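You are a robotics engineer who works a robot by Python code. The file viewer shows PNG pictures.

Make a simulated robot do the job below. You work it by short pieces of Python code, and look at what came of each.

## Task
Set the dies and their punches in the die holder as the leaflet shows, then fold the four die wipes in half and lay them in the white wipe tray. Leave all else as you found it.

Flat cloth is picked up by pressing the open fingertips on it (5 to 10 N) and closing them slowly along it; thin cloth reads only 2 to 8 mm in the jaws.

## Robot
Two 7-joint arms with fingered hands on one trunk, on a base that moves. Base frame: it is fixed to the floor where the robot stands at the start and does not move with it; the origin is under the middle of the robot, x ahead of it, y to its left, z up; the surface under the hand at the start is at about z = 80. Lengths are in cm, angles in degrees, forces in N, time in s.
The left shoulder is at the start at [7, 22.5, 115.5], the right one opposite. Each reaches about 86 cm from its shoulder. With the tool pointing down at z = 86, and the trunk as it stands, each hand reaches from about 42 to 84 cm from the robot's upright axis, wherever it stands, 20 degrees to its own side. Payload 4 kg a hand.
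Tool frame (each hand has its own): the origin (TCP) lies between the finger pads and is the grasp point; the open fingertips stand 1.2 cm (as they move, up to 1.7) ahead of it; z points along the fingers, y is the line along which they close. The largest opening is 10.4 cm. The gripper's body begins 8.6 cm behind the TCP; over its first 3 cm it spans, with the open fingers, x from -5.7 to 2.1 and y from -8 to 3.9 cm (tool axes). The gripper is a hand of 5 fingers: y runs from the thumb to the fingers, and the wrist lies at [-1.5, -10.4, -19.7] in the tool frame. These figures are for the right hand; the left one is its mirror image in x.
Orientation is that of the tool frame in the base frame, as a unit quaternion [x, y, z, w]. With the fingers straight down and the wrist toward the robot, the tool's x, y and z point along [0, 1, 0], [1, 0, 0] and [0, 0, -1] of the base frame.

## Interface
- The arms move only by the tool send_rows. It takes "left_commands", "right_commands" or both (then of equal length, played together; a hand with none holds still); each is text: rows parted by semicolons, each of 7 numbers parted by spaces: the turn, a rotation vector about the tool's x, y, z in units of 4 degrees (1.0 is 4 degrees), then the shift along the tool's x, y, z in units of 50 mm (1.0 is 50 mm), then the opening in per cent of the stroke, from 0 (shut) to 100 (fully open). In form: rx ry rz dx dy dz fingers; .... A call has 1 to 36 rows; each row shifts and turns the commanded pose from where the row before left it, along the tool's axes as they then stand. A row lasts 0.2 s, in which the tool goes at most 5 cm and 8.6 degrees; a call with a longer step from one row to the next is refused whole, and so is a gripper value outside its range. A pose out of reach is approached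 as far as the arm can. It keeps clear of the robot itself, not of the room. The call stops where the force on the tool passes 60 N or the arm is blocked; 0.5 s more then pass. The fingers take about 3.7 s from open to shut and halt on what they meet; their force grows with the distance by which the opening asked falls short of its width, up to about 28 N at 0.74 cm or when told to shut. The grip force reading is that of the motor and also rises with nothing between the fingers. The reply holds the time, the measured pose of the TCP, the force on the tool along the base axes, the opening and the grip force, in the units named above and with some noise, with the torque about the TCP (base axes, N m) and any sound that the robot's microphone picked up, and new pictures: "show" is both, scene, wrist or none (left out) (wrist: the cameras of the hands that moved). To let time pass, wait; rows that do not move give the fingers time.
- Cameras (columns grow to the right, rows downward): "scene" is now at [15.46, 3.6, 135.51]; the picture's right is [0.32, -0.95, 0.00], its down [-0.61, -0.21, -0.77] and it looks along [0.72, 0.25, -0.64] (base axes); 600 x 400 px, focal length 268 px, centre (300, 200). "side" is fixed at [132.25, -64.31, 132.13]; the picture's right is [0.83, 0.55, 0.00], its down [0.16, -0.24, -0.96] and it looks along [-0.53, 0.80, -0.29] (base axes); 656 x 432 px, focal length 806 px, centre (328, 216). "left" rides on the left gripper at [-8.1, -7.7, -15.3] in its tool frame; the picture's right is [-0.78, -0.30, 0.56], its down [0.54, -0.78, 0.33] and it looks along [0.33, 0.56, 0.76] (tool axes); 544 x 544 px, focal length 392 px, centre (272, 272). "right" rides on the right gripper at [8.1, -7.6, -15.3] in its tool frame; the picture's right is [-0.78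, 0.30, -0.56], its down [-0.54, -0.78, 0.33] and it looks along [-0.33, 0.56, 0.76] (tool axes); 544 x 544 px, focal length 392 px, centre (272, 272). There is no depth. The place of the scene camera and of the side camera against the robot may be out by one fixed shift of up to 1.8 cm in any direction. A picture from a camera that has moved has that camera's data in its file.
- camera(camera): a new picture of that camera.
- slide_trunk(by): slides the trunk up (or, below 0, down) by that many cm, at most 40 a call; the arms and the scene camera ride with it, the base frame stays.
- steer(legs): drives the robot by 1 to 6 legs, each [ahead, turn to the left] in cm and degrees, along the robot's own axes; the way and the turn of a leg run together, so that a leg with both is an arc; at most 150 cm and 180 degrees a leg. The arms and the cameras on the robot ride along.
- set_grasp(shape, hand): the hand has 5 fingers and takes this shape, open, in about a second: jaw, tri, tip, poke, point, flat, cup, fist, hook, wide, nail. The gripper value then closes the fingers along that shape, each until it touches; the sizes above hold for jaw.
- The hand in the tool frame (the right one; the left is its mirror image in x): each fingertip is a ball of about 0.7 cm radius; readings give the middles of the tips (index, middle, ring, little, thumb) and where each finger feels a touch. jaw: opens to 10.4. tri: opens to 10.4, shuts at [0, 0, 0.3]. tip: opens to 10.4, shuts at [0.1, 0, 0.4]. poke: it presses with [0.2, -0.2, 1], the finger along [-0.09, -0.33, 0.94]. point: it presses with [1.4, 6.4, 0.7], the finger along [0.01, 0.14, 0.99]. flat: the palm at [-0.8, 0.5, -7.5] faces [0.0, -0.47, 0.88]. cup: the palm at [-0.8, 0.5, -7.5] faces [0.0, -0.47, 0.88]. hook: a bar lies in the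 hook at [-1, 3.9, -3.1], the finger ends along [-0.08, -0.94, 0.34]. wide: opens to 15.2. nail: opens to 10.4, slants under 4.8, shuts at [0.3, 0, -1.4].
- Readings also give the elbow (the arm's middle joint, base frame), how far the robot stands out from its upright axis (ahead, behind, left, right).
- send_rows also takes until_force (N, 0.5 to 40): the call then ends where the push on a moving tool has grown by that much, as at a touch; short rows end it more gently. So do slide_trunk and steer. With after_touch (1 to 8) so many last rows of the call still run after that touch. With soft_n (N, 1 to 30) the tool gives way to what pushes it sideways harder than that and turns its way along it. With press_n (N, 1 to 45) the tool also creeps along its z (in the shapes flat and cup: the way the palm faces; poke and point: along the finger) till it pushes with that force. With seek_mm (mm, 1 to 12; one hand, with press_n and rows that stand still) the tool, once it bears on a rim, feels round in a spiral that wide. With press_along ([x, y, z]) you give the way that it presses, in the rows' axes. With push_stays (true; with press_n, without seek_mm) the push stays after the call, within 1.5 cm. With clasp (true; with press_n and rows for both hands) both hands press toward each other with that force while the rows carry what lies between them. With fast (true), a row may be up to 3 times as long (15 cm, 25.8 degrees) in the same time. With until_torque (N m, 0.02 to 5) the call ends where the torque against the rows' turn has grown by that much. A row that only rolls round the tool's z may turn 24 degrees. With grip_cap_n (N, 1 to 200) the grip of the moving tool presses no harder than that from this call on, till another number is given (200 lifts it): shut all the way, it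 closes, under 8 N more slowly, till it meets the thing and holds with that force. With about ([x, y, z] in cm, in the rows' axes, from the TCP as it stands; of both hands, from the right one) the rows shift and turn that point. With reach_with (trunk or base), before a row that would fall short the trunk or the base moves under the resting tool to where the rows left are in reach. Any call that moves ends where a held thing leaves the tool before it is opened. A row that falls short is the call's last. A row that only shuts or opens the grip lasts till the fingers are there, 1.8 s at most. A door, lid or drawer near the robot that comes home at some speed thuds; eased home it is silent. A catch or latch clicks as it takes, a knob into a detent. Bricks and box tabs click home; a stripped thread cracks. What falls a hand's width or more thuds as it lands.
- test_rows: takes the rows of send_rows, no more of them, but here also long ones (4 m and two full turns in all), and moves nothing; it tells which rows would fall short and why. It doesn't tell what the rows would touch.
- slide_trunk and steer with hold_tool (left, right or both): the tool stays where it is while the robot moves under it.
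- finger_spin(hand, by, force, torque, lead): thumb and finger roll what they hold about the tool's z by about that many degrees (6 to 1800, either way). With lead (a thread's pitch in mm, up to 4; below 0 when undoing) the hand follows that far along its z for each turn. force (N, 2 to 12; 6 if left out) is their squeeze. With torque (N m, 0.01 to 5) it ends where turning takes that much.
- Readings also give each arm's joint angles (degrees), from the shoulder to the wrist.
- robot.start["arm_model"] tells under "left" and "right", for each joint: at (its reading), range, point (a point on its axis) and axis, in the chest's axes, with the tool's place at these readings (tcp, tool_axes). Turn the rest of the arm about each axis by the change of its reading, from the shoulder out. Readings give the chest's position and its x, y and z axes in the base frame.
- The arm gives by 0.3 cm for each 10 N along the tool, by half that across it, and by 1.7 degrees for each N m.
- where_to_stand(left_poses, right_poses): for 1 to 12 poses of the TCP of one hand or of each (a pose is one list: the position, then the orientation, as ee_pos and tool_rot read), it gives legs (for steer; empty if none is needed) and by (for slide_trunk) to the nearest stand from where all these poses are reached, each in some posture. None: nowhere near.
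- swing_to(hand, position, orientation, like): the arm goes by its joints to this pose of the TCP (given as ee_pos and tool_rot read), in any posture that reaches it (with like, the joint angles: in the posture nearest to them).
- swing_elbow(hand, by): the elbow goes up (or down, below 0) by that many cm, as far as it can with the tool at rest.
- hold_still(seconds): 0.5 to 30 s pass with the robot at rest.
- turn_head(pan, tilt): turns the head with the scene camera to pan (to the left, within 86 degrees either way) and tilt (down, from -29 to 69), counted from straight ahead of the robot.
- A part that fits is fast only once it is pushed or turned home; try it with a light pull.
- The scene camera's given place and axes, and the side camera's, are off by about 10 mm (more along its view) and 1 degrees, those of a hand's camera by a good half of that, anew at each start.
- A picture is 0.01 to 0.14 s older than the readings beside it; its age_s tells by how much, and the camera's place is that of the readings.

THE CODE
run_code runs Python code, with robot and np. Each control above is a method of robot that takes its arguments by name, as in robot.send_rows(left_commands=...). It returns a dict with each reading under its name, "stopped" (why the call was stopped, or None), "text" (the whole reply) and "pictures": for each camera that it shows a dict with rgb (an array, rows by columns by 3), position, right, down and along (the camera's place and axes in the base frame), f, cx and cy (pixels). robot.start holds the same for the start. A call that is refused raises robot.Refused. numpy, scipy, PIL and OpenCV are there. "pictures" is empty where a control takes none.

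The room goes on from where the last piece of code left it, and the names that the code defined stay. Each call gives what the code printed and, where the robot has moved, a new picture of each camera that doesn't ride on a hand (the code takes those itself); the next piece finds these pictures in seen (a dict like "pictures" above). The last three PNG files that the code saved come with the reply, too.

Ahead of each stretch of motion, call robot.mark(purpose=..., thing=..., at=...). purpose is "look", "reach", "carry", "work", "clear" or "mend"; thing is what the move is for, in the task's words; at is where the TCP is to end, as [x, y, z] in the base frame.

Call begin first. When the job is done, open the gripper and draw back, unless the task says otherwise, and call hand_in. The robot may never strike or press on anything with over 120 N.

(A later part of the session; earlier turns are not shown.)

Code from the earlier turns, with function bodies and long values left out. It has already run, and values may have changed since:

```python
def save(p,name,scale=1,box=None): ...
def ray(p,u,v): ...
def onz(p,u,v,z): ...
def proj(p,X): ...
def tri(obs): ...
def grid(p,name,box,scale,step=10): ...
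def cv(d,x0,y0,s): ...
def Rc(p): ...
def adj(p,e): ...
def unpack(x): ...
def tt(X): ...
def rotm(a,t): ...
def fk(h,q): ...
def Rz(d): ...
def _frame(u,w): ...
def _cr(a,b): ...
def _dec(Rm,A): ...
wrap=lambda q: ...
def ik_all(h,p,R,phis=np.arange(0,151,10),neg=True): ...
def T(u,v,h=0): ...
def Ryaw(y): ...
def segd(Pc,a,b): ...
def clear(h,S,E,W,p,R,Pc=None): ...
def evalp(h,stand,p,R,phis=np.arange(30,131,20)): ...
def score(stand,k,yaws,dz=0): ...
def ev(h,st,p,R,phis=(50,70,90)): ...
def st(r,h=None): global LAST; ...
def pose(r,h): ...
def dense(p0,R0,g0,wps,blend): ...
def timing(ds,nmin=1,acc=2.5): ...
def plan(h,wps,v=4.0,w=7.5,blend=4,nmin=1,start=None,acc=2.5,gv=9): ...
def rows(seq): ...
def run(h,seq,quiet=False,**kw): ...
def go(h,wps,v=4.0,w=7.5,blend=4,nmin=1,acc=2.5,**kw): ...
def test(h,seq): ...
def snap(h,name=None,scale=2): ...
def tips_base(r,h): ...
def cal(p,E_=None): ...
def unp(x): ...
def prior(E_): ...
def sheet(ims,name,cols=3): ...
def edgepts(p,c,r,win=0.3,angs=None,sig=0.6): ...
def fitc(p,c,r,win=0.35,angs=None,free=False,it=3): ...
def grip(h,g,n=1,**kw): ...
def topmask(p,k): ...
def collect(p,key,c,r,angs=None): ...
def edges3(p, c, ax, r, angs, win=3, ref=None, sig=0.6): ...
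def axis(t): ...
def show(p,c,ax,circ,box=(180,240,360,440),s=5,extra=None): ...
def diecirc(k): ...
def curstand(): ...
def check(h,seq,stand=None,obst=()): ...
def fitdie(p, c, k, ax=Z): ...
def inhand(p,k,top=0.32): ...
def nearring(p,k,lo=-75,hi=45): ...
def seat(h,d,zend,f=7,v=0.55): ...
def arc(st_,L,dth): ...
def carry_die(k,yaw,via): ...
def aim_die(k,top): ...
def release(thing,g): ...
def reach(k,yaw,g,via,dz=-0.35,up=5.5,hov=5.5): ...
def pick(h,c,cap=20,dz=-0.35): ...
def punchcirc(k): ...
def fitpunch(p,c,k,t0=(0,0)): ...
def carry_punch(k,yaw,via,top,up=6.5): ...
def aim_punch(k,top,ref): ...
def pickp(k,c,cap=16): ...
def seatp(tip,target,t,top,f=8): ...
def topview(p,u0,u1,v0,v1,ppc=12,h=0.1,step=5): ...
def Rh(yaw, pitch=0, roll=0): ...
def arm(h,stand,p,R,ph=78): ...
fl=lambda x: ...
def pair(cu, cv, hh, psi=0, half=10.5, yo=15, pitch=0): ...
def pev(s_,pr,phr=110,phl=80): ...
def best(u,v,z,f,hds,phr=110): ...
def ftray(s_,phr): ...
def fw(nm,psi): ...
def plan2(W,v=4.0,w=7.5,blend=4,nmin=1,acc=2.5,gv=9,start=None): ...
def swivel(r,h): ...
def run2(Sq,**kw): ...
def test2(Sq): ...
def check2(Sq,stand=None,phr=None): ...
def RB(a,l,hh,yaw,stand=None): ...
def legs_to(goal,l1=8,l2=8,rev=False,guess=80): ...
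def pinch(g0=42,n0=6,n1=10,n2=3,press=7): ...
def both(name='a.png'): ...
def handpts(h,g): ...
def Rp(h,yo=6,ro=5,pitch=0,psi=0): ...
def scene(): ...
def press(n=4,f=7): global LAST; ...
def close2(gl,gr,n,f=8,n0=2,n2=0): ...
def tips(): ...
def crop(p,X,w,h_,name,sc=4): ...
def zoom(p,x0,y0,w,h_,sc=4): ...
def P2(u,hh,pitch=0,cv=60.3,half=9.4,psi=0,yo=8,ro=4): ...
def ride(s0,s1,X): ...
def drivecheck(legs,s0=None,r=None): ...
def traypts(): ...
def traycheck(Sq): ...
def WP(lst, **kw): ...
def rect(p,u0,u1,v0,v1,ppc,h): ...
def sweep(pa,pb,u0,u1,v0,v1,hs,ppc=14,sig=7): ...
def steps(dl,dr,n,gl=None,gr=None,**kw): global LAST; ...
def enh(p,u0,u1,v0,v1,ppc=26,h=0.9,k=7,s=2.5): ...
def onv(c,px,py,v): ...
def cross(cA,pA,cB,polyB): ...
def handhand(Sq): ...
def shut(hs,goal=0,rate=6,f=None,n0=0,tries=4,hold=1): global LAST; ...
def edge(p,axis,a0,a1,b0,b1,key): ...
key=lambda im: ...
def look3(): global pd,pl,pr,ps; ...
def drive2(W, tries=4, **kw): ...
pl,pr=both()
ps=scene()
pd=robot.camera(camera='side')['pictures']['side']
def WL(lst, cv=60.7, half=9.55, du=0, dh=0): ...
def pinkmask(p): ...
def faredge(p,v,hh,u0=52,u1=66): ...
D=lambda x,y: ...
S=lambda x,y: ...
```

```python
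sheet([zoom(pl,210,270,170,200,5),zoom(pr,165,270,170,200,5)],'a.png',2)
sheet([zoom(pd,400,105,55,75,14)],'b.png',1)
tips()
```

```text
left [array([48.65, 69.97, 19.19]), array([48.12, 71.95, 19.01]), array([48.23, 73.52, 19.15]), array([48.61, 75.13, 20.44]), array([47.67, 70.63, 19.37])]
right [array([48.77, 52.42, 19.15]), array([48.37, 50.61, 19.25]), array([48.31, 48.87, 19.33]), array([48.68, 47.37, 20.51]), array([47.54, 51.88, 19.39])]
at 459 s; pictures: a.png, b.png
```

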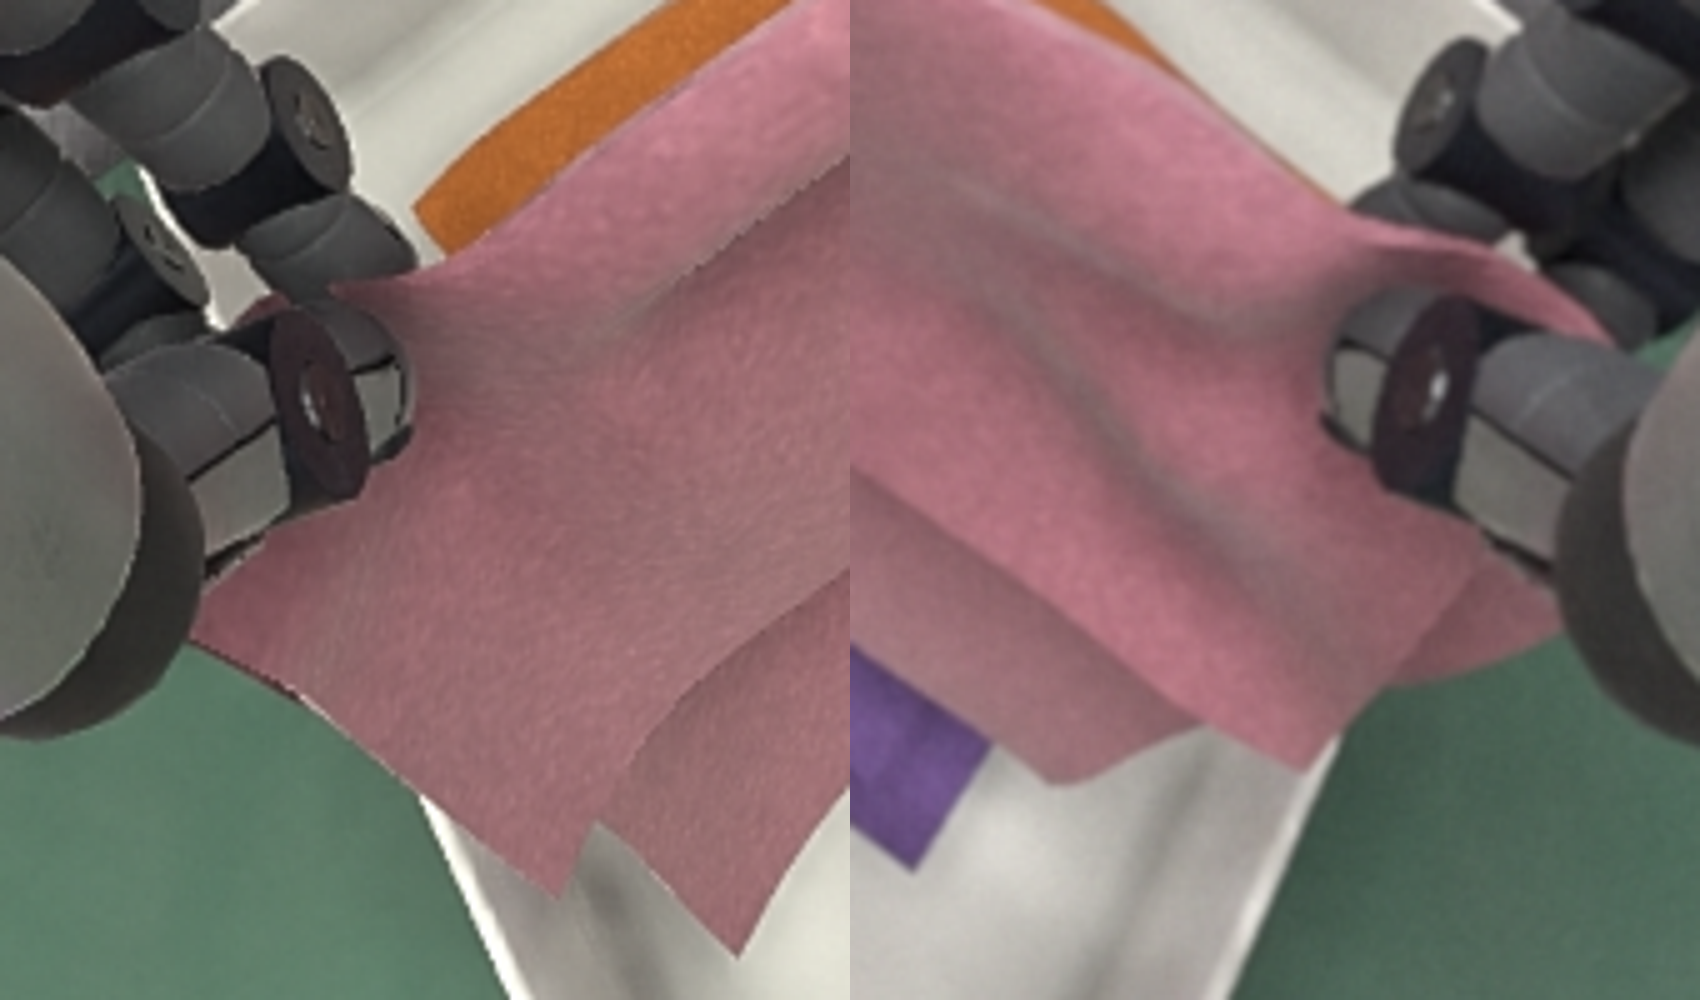

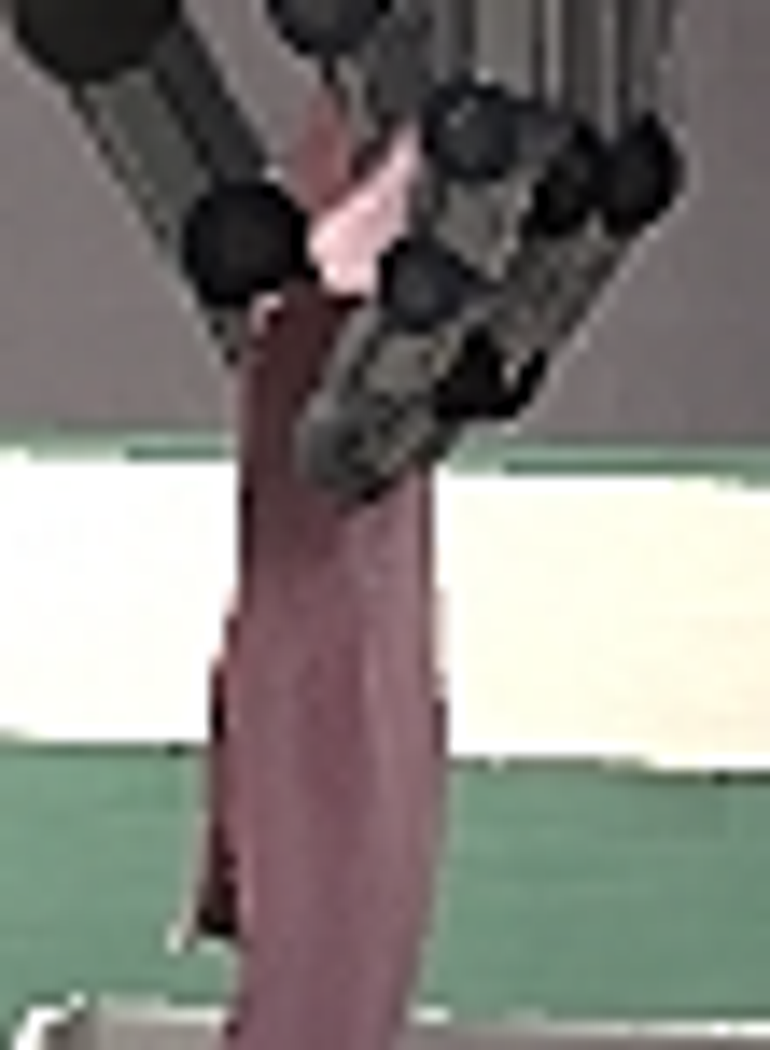

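```python
sheet([topview(pl,36,48,42,80,22,h=5.15,step=2),topview(pr,36,48,42,80,22,h=5.15,step=2),topview(ps,36,48,42,80,22,h=5.15,step=2)],'c.png',1)
W4=WL([(45.5,21.5,2,0,0,-0.3),(41.3,21.3,2,0,-0.6,-0.6),(41.0,17.0,2,0,-0.8,-0.9)],cv=61.2,half=9.55)
Sq=plan2(W4,v=2.0,blend=2);traycheck(Sq);check2(Sq);test2(Sq)
# later poses: pinch at the rim
W5=WL([(44,12,0,30,0,0),(41,6.6,0,30,0,0),(41.5,6.6,0,0,0,0),(50,28,0,0,0,0)],cv=61.2,half=9.55)
Sq=plan2(W5,v=2.0,blend=0.5);traycheck(Sq);check2(Sq);test2(Sq)
```

```text
left tray clear (10.5, 9)
right tray clear (9.6, 9)
left phi 70 reach max 46.6 margin 29 arm clear 11.9 hand clear (11.5, 9)
right phi 113 reach max 46.0 margin 22 arm clear 10.7 hand clear (10.4, 9)
hand-hand 1.1 rows 9
every row is in reach
left tray clear (0.4, 11)
right tray clear (0.4, 11)
left phi 70 reach max 48.8 margin 32 arm clear 9.6 hand clear (9.4, 9)
right phi 113 reach max 48.5 margin 24 arm clear 5.6 hand clear (9.4, 9)
hand-hand 1.1 rows 25
every row is in reach
at 462 s; pictures: scene, side, c.png
```

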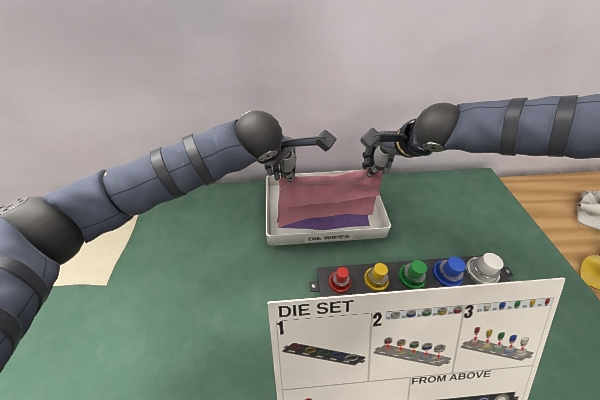

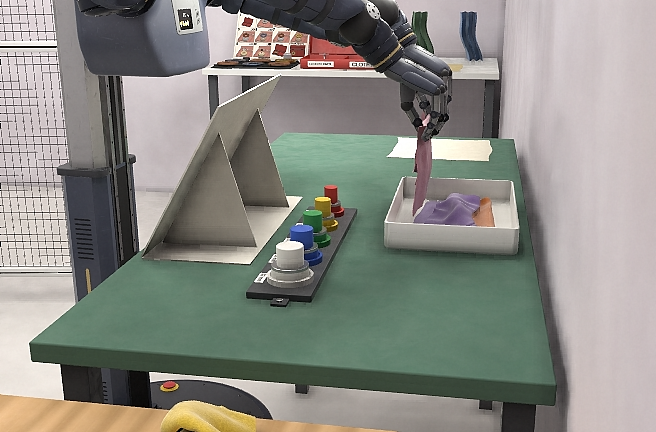

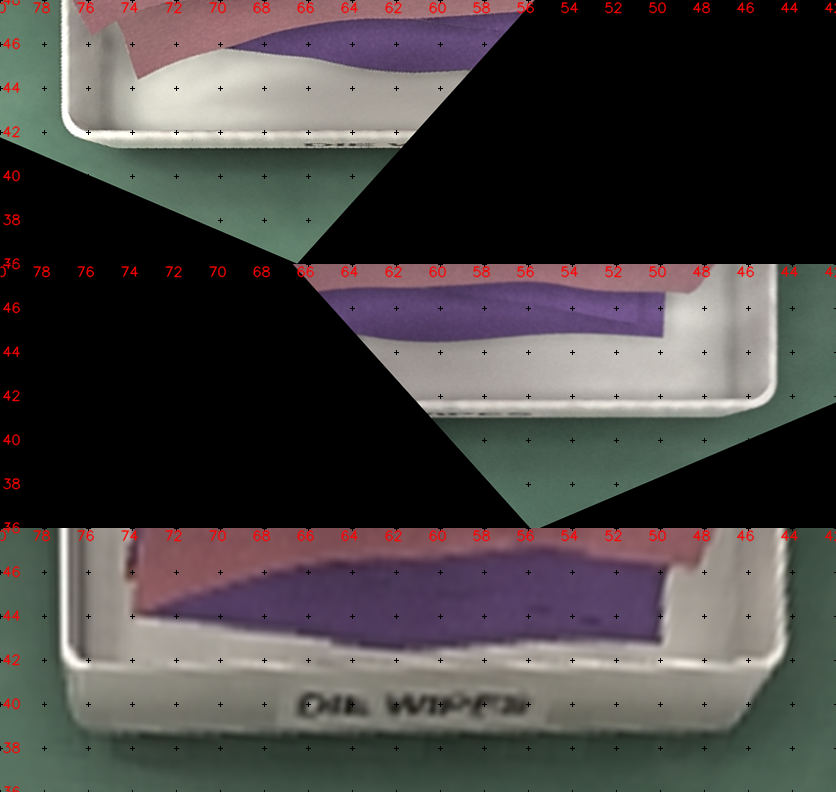

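```python
robot.mark(purpose='mend',thing='pink die wipe',at=T(45.5,61.2,14.3).round(1).tolist())
W4=WL([(45.5,21.8,2,0,0,-0.4),(40.2,21.5,2,0,-0.4,-0.7),(39.9,16.7,2,0,-0.4,-0.8),(43.5,16.3,2,0,-0.2,-0.8),(45.5,14.7,2,0,-0.3,-0.8)],cv=61.2,half=9.55)
Sq=plan2(W4,v=2.0,blend=1.5);check2(Sq)
r=drive2(W4,v=2.0,blend=1.5)
def look4(h=5.15):
    global pl,pr,ps,pd
    pl,pr=both();ps=scene();pd=robot.camera(camera='side')['pictures']['side'];pd['cam']='side'
    sheet([zoom(pd,355,125,170,135,7)],'b.png',1)
    sheet([topview(pl,36,58,43,79,16,h=h),topview(pr,36,58,43,79,16,h=h),topview(ps,36,58,43,79,16,h=h)],'c.png',2)
look4()
```

```text
left phi 70 reach max 46.6 margin 27 arm clear 11.6 hand clear (11.2, 8)
right phi 113 reach max 46.0 margin 21 arm clear 10.8 hand clear (10.4, 8)
hand-hand 1.1 rows 13
t 465.7 stop None base [5.66, 57.1, 18.0] chest [5.27, 56.97, 130.22]
  left [60.54, 78.37, 99.79] T [45.46 70.7  14.7 ] [0.614, 0.789, 0.001, 0.039] F [0.4, -0.3, 0.4] w 0.0 g 28.0 
    q [63.0, 24.7, -75.0, 97.0, 31.2, -75.6, 67.9] elbT [ 23.37 103.93  31.61]
  right [67.56, 60.77, 98.99] T [45.2  51.75 13.9 ] [0.495, 0.868, 0.035, -0.018] F [0.3, -0.3, -1.2] w 0.02 g 27.9 
    q [96.9, 40.8, -121.3, 98.9, 50.0, -37.6, 73.0] elbT [15.8  26.96 47.21]
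    left rows 13 err [-0.02 -0.05  0.  ] [ 0.29 -0.23 -0.23] swivel,clear (70, 13.9)
    right rows 13 err [-0.03  0.09  0.  ] [0.05 0.12 0.01] swivel,clear (113, 11.2)
pic 203
pic 204
at 466 s; pictures: scene, side, a.png, b.png, c.png
```

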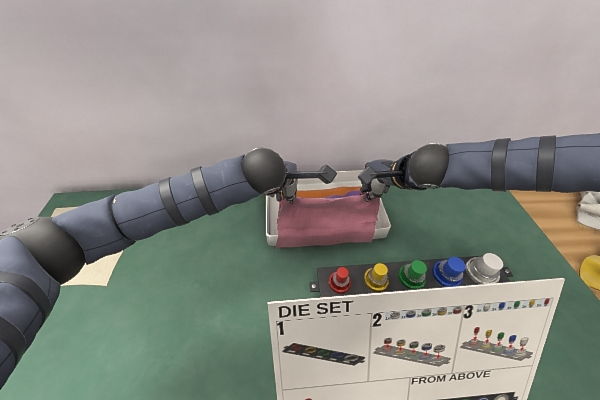

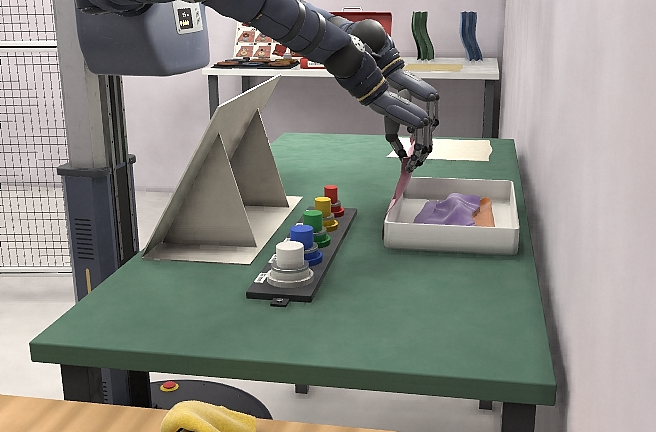

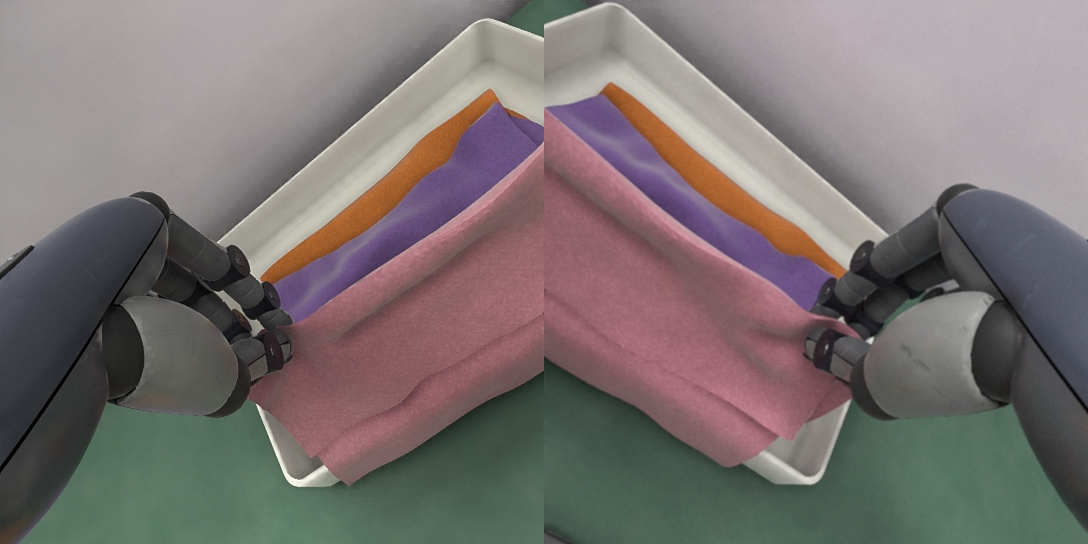

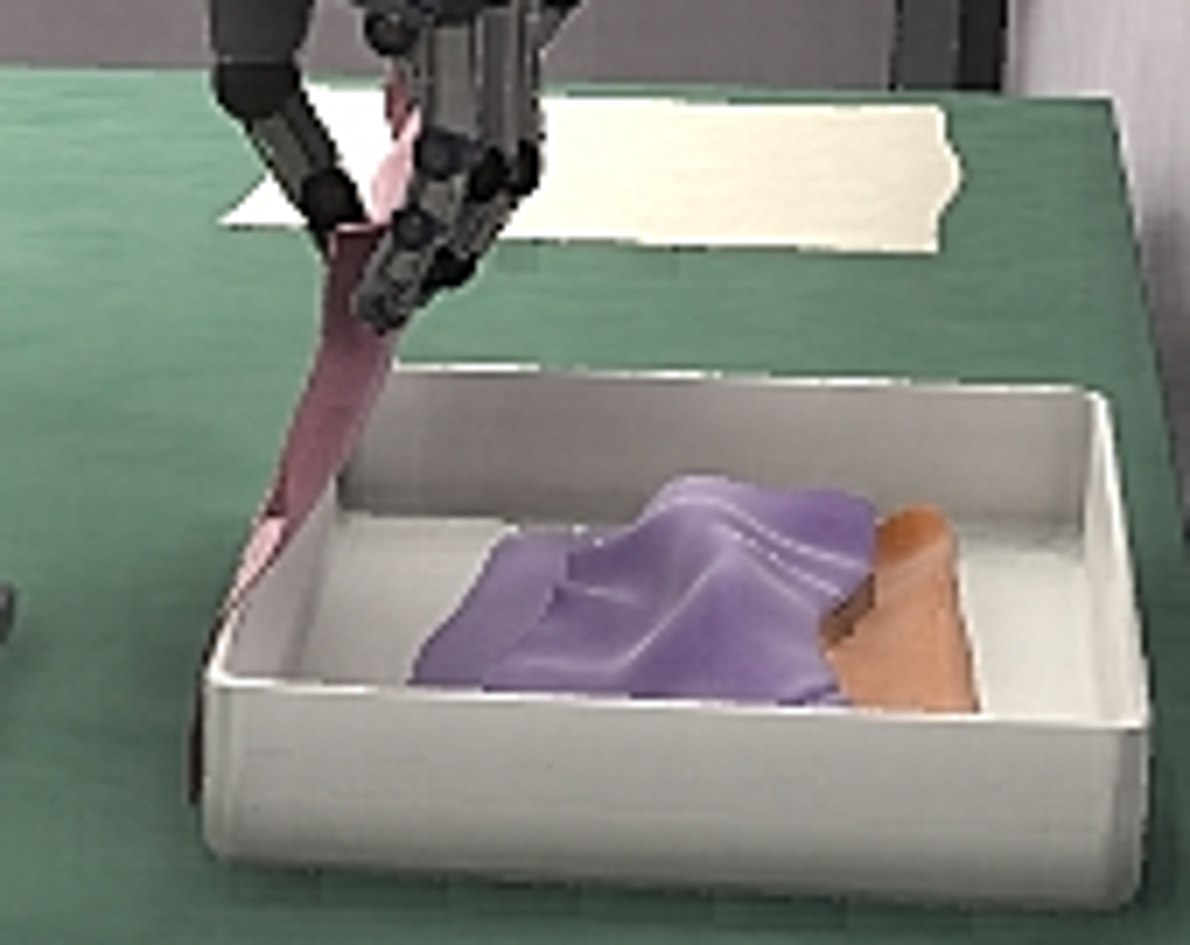

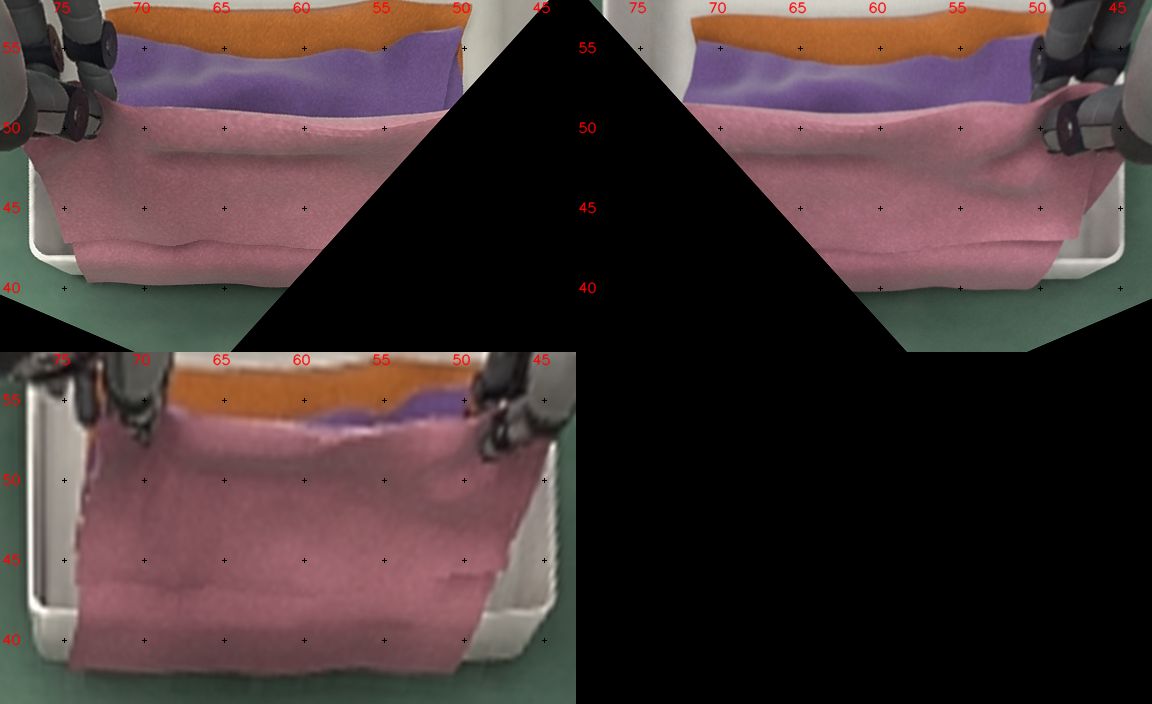

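```python
robot.mark(purpose='mend',thing='pink die wipe',at=T(51.4,61.2,10).round(1).tolist())
W4=WL([(49.3,13.0,2,0,-0.4,-0.7),(51.8,10.2,2,0,-0.8,-0.5)],cv=61.2,half=9.55)
r=drive2(W4,v=1.6,blend=1.5)
look4()
```

```text
t 468.1 stop None base [5.66, 57.1, 18.0] chest [5.26, 56.96, 130.21]
  left [66.39, 80.9, 95.27] T [51.84 70.79 10.18] [0.61, 0.791, -0.001, 0.037] F [1.2, -1.5, 1.0] w 0.0 g 27.6 
    q [62.8, 19.4, -76.2, 77.8, 32.3, -63.3, 61.6] elbT [ 23.99 100.97  31.01]
  right [72.95, 62.89, 94.71] T [50.99 51.64  9.62] [0.495, 0.868, 0.035, -0.018] F [1.4, 0.7, -2.0] w 0.02 g 28.2 
    q [91.3, 31.8, -122.8, 80.4, 57.2, -28.8, 65.6] elbT [19.1  31.   44.71]
    left rows 8 err [ 0.01  0.07 -0.02] [0.23 0.1  0.26] swivel,clear (71, 16.2)
    right rows 8 err [ 0.   -0.02 -0.08] [0.05 0.12 0.01] swivel,clear (117, 11.2)
pic 205
pic 206
at 469 s; pictures: scene, side, a.png, b.png, c.png
```

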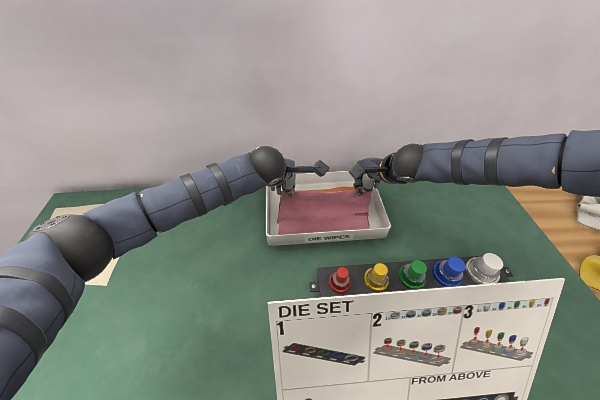

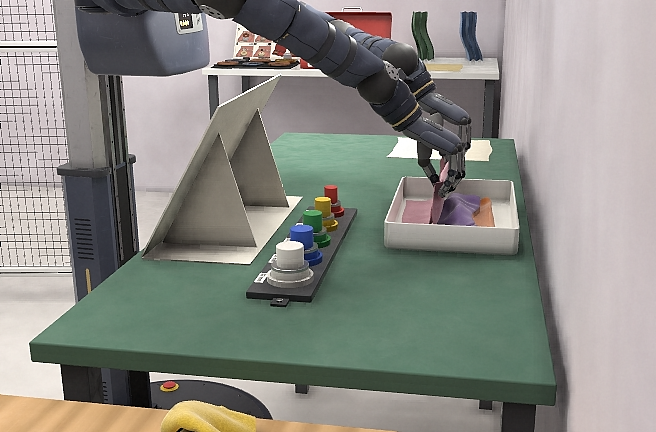

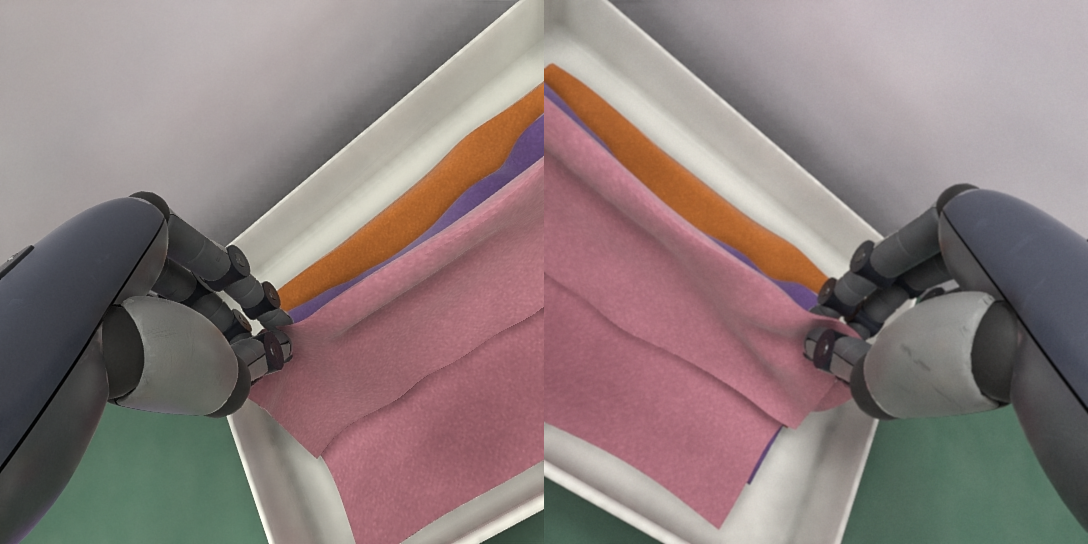

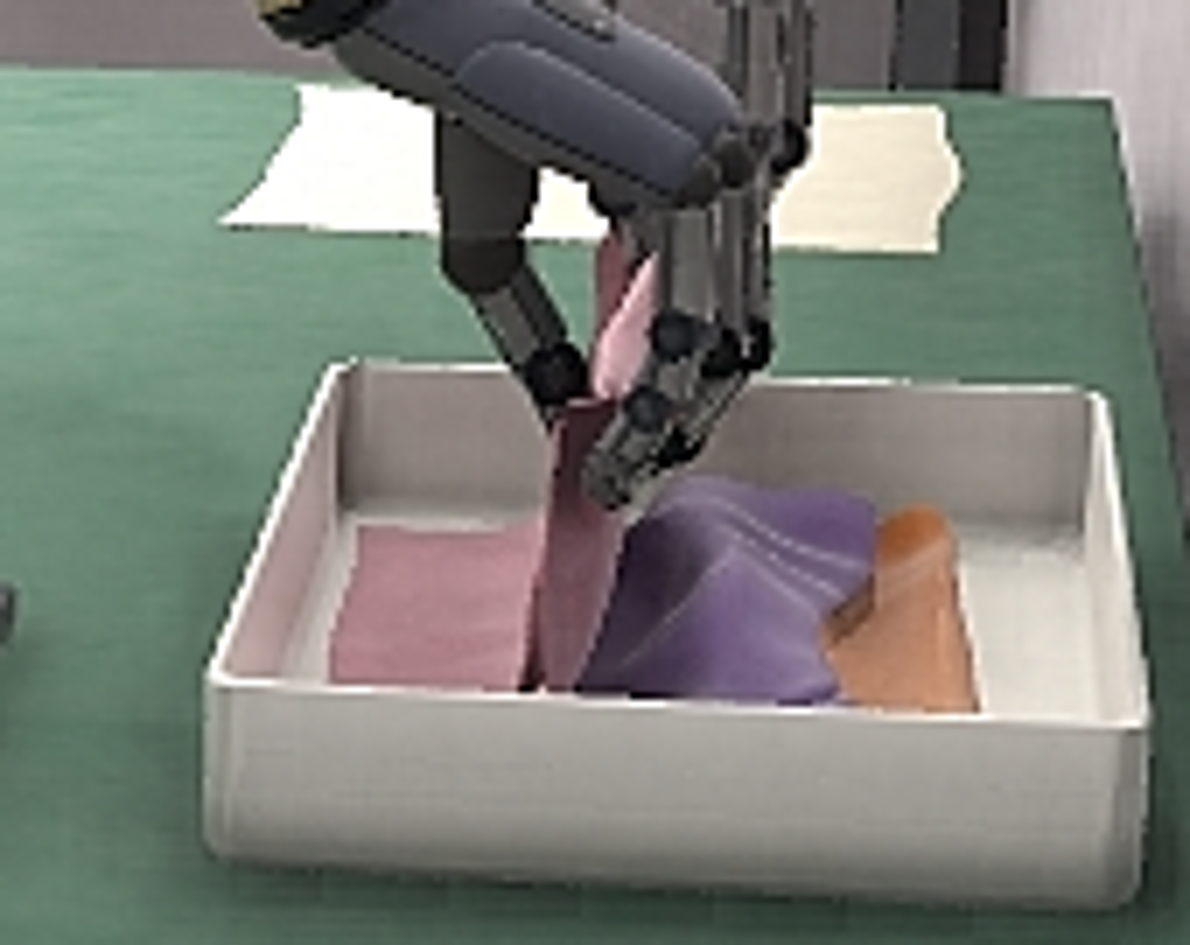

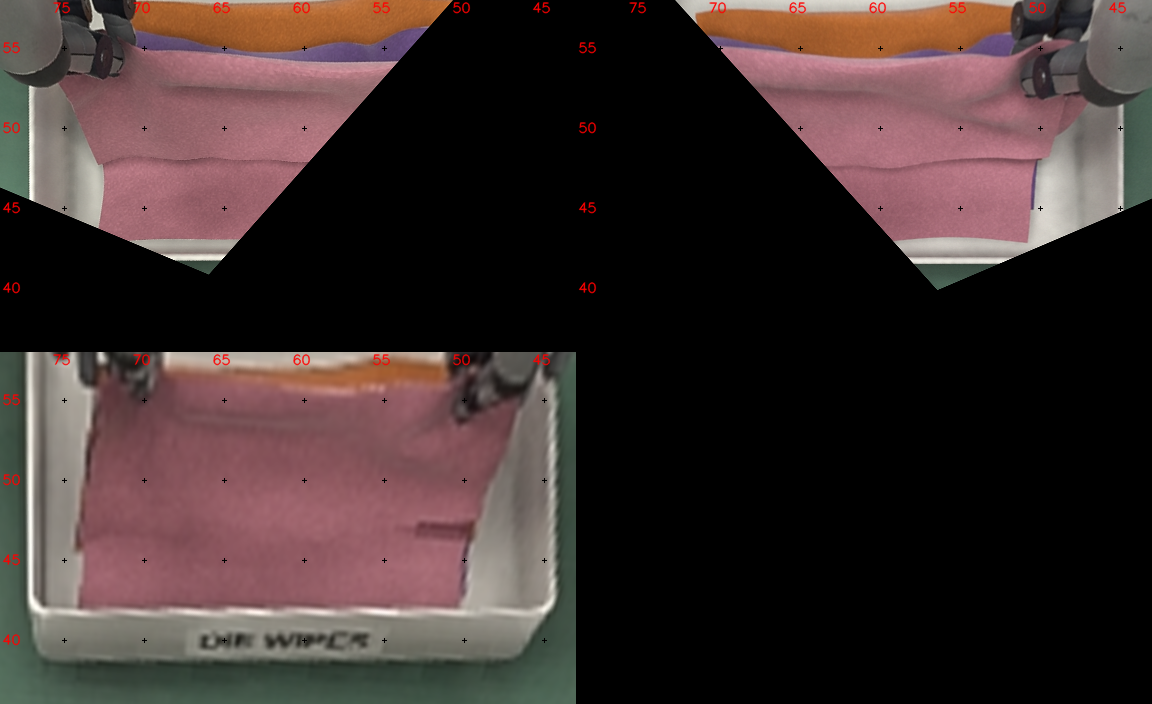

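```python
robot.mark(purpose='mend',thing='pink die wipe',at=T(41.3,61.2,11).round(1).tolist())
W4=WL([(51.0,17.8,2,0,-0.3,-0.9),(49.0,16.2,2,0,0,-1.0),(44.0,15.2,0,0,0,-1.2),(41.2,14.6,-2,0,-0.2,-1.3),(41.3,11.0,-2,0,-0.2,-0.8)],cv=61.2,half=9.55)
Sq=plan2(W4,v=1.8,blend=1.2);check2(Sq);traycheck(Sq)
r=drive2(W4,v=1.8,blend=1.2)
look4()
```

```text
left phi 71 reach max 52.3 margin 36 arm clear 11.0 hand clear (10.8, 14)
right phi 117 reach max 51.5 margin 19 arm clear 9.1 hand clear (10.4, 14)
hand-hand 1.2 rows 15
left tray clear (4.4, 15)
right tray clear (3.6, 15)
t 471.8 stop None base [5.66, 57.1, 18.0] chest [5.25, 56.95, 130.18]
  left [56.69, 76.83, 96.1] T [41.32 70.75 11.01] [0.611, 0.791, -0.033, 0.021] F [0.3, -2.2, 1.0] w 0.0 g 27.8 
    q [59.5, 25.9, -77.3, 100.7, 31.1, -76.7, 71.7] elbT [ 22.34 104.58  29.91]
  right [63.79, 59.12, 95.37] T [41.09 51.67 10.28] [0.497, 0.867, 0.009, -0.037] F [1.2, 0.5, -0.7] w 0.02 g 28.6 
    q [93.9, 42.6, -122.9, 103.3, 46.0, -39.0, 77.0] elbT [15.13 26.15 45.71]
    left rows 15 err [0.01 0.02 0.01] [-0.    0.1   0.02] swivel,clear (70, 11.0)
    right rows 15 err [-0.02  0.01  0.08] [ 0.07 -0.21 -0.12] swivel,clear (113, 8.3)
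pic 207
pic 208
at 472 s; pictures: scene, side, a.png, b.png, c.png
```

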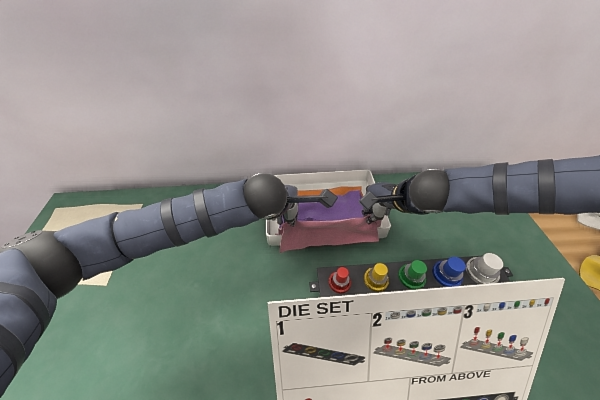

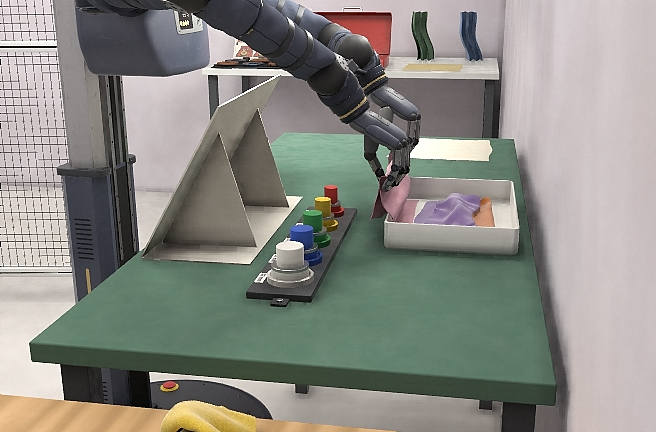

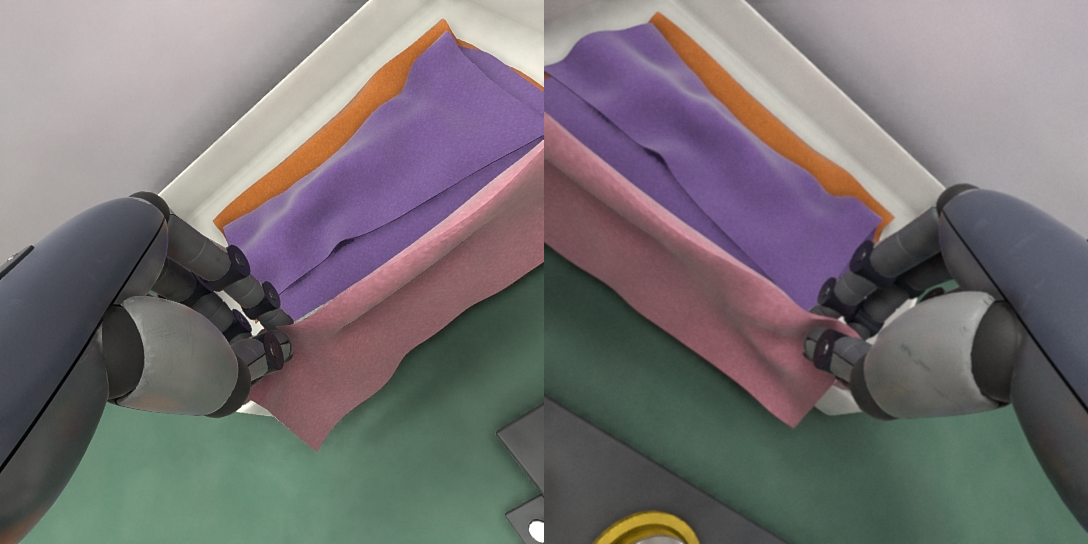

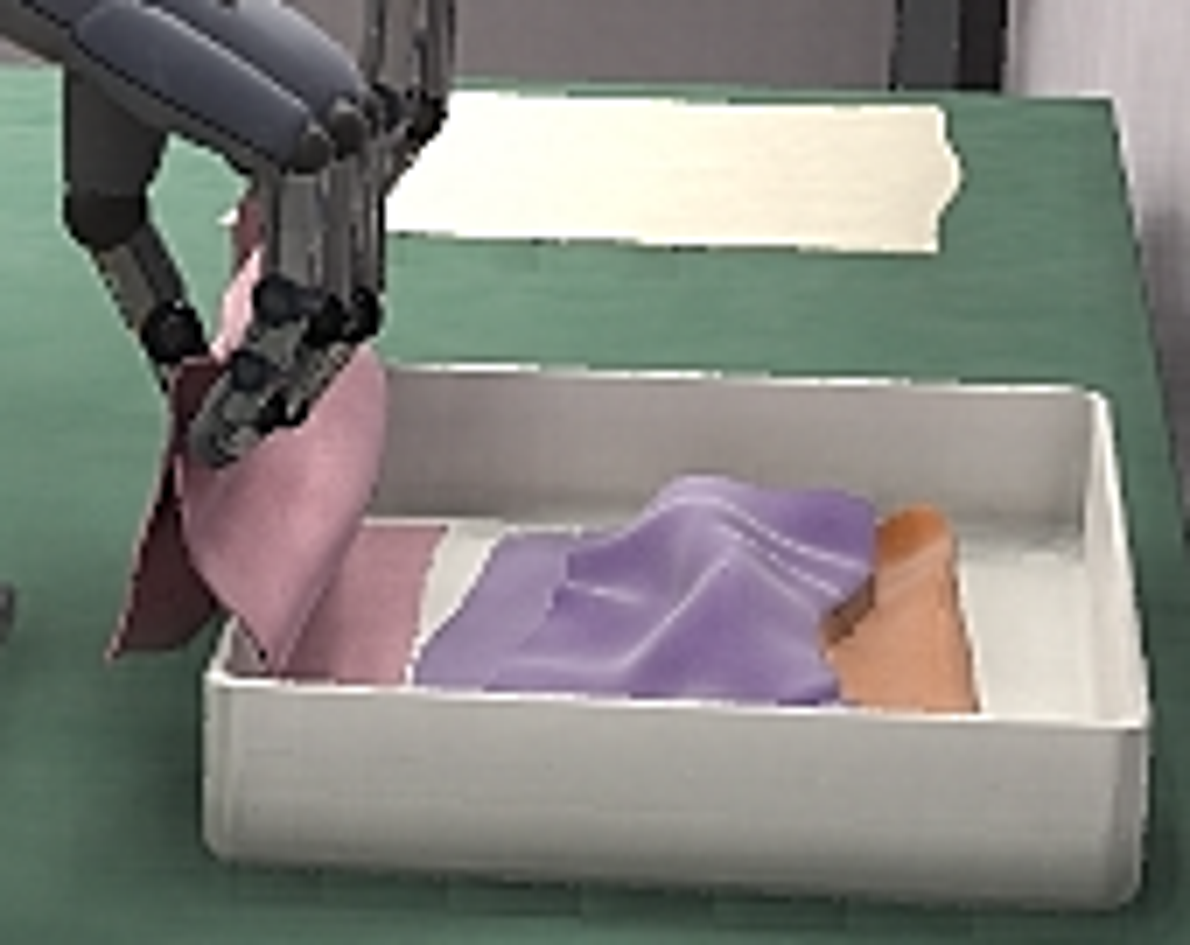

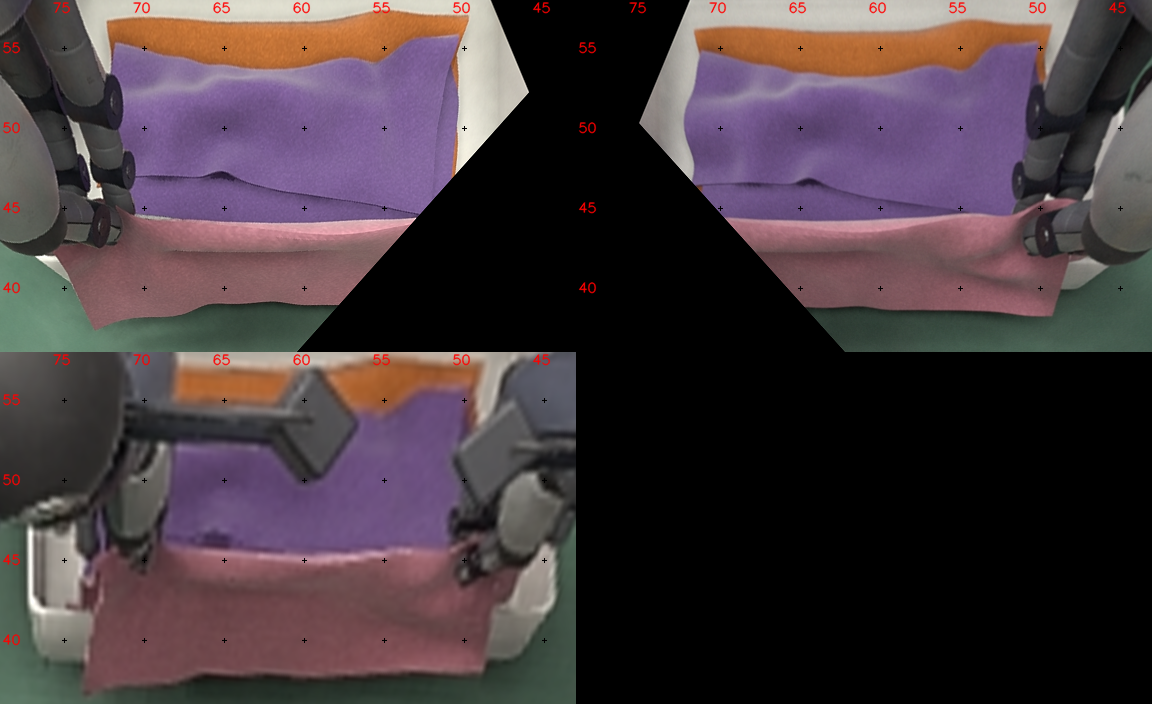

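```python
robot.mark(purpose='mend',thing='pink die wipe',at=T(41.1,61.2,6.9).round(1).tolist())
W4=WL([(41.1,6.9,-2,0,0,0)],cv=61.2,half=9.55)
Sq=plan2(W4,v=1.4,blend=1.2);check2(Sq);traycheck(Sq)
r=drive2(W4,v=1.4,blend=1.2)
look4();tips()
```

```text
left phi 70 reach max 45.3 margin 38 arm clear 10.1 hand clear (10.0, 5)
right phi 113 reach max 44.3 margin 24 arm clear 6.3 hand clear (10.0, 4)
hand-hand 1.1 rows 6
left tray clear (0.4, 6)
right tray clear (0.4, 6)
t 473.7 stop None base [5.66, 57.1, 18.0] chest [5.26, 56.98, 130.27]
  left [56.47, 76.71, 91.98] T [41.07 70.73  6.89] [0.611, 0.791, -0.033, 0.02] F [0.8, -2.4, 0.6] w 0.0 g 28.2 
    q [55.6, 25.1, -79.0, 97.3, 26.9, -72.5, 72.5] elbT [ 21.33 104.24  28.11]
  right [63.87, 59.05, 91.89] T [41.13 51.58  6.8 ] [0.493, 0.869, 0.007, -0.038] F [1.5, 0.5, -1.1] w 0.02 g 27.9 
    q [89.3, 41.1, -123.4, 99.7, 41.2, -36.3, 79.4] elbT [15.72 26.77 43.81]
    left rows 6 err [-0.02 -0.03 -0.01] [0.07 0.19 0.02] swivel,clear (69, 10.1)
    right rows 6 err [ 0.06 -0.05 -0.1 ] [-0.06 -0.    0.4 ] swivel,clear (114, 6.4)
pic 209
pic 210
left [array([41.89, 69.94,  6.49]), array([41.34, 71.92,  6.37]), array([41.46, 73.49,  6.52]), array([41.94, 75.08,  7.8 ]), array([40.92, 70.59,  6.74])]
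right [array([42.07, 52.36,  6.35]), array([41.69, 50.55,  6.48]), array([41.66, 48.8 ,  6.57]), array([42.13, 47.31,  7.73]), array([40.87, 51.8 ,  6.68])]
at 474 s; pictures: scene, side, a.png, b.png, c.png
```

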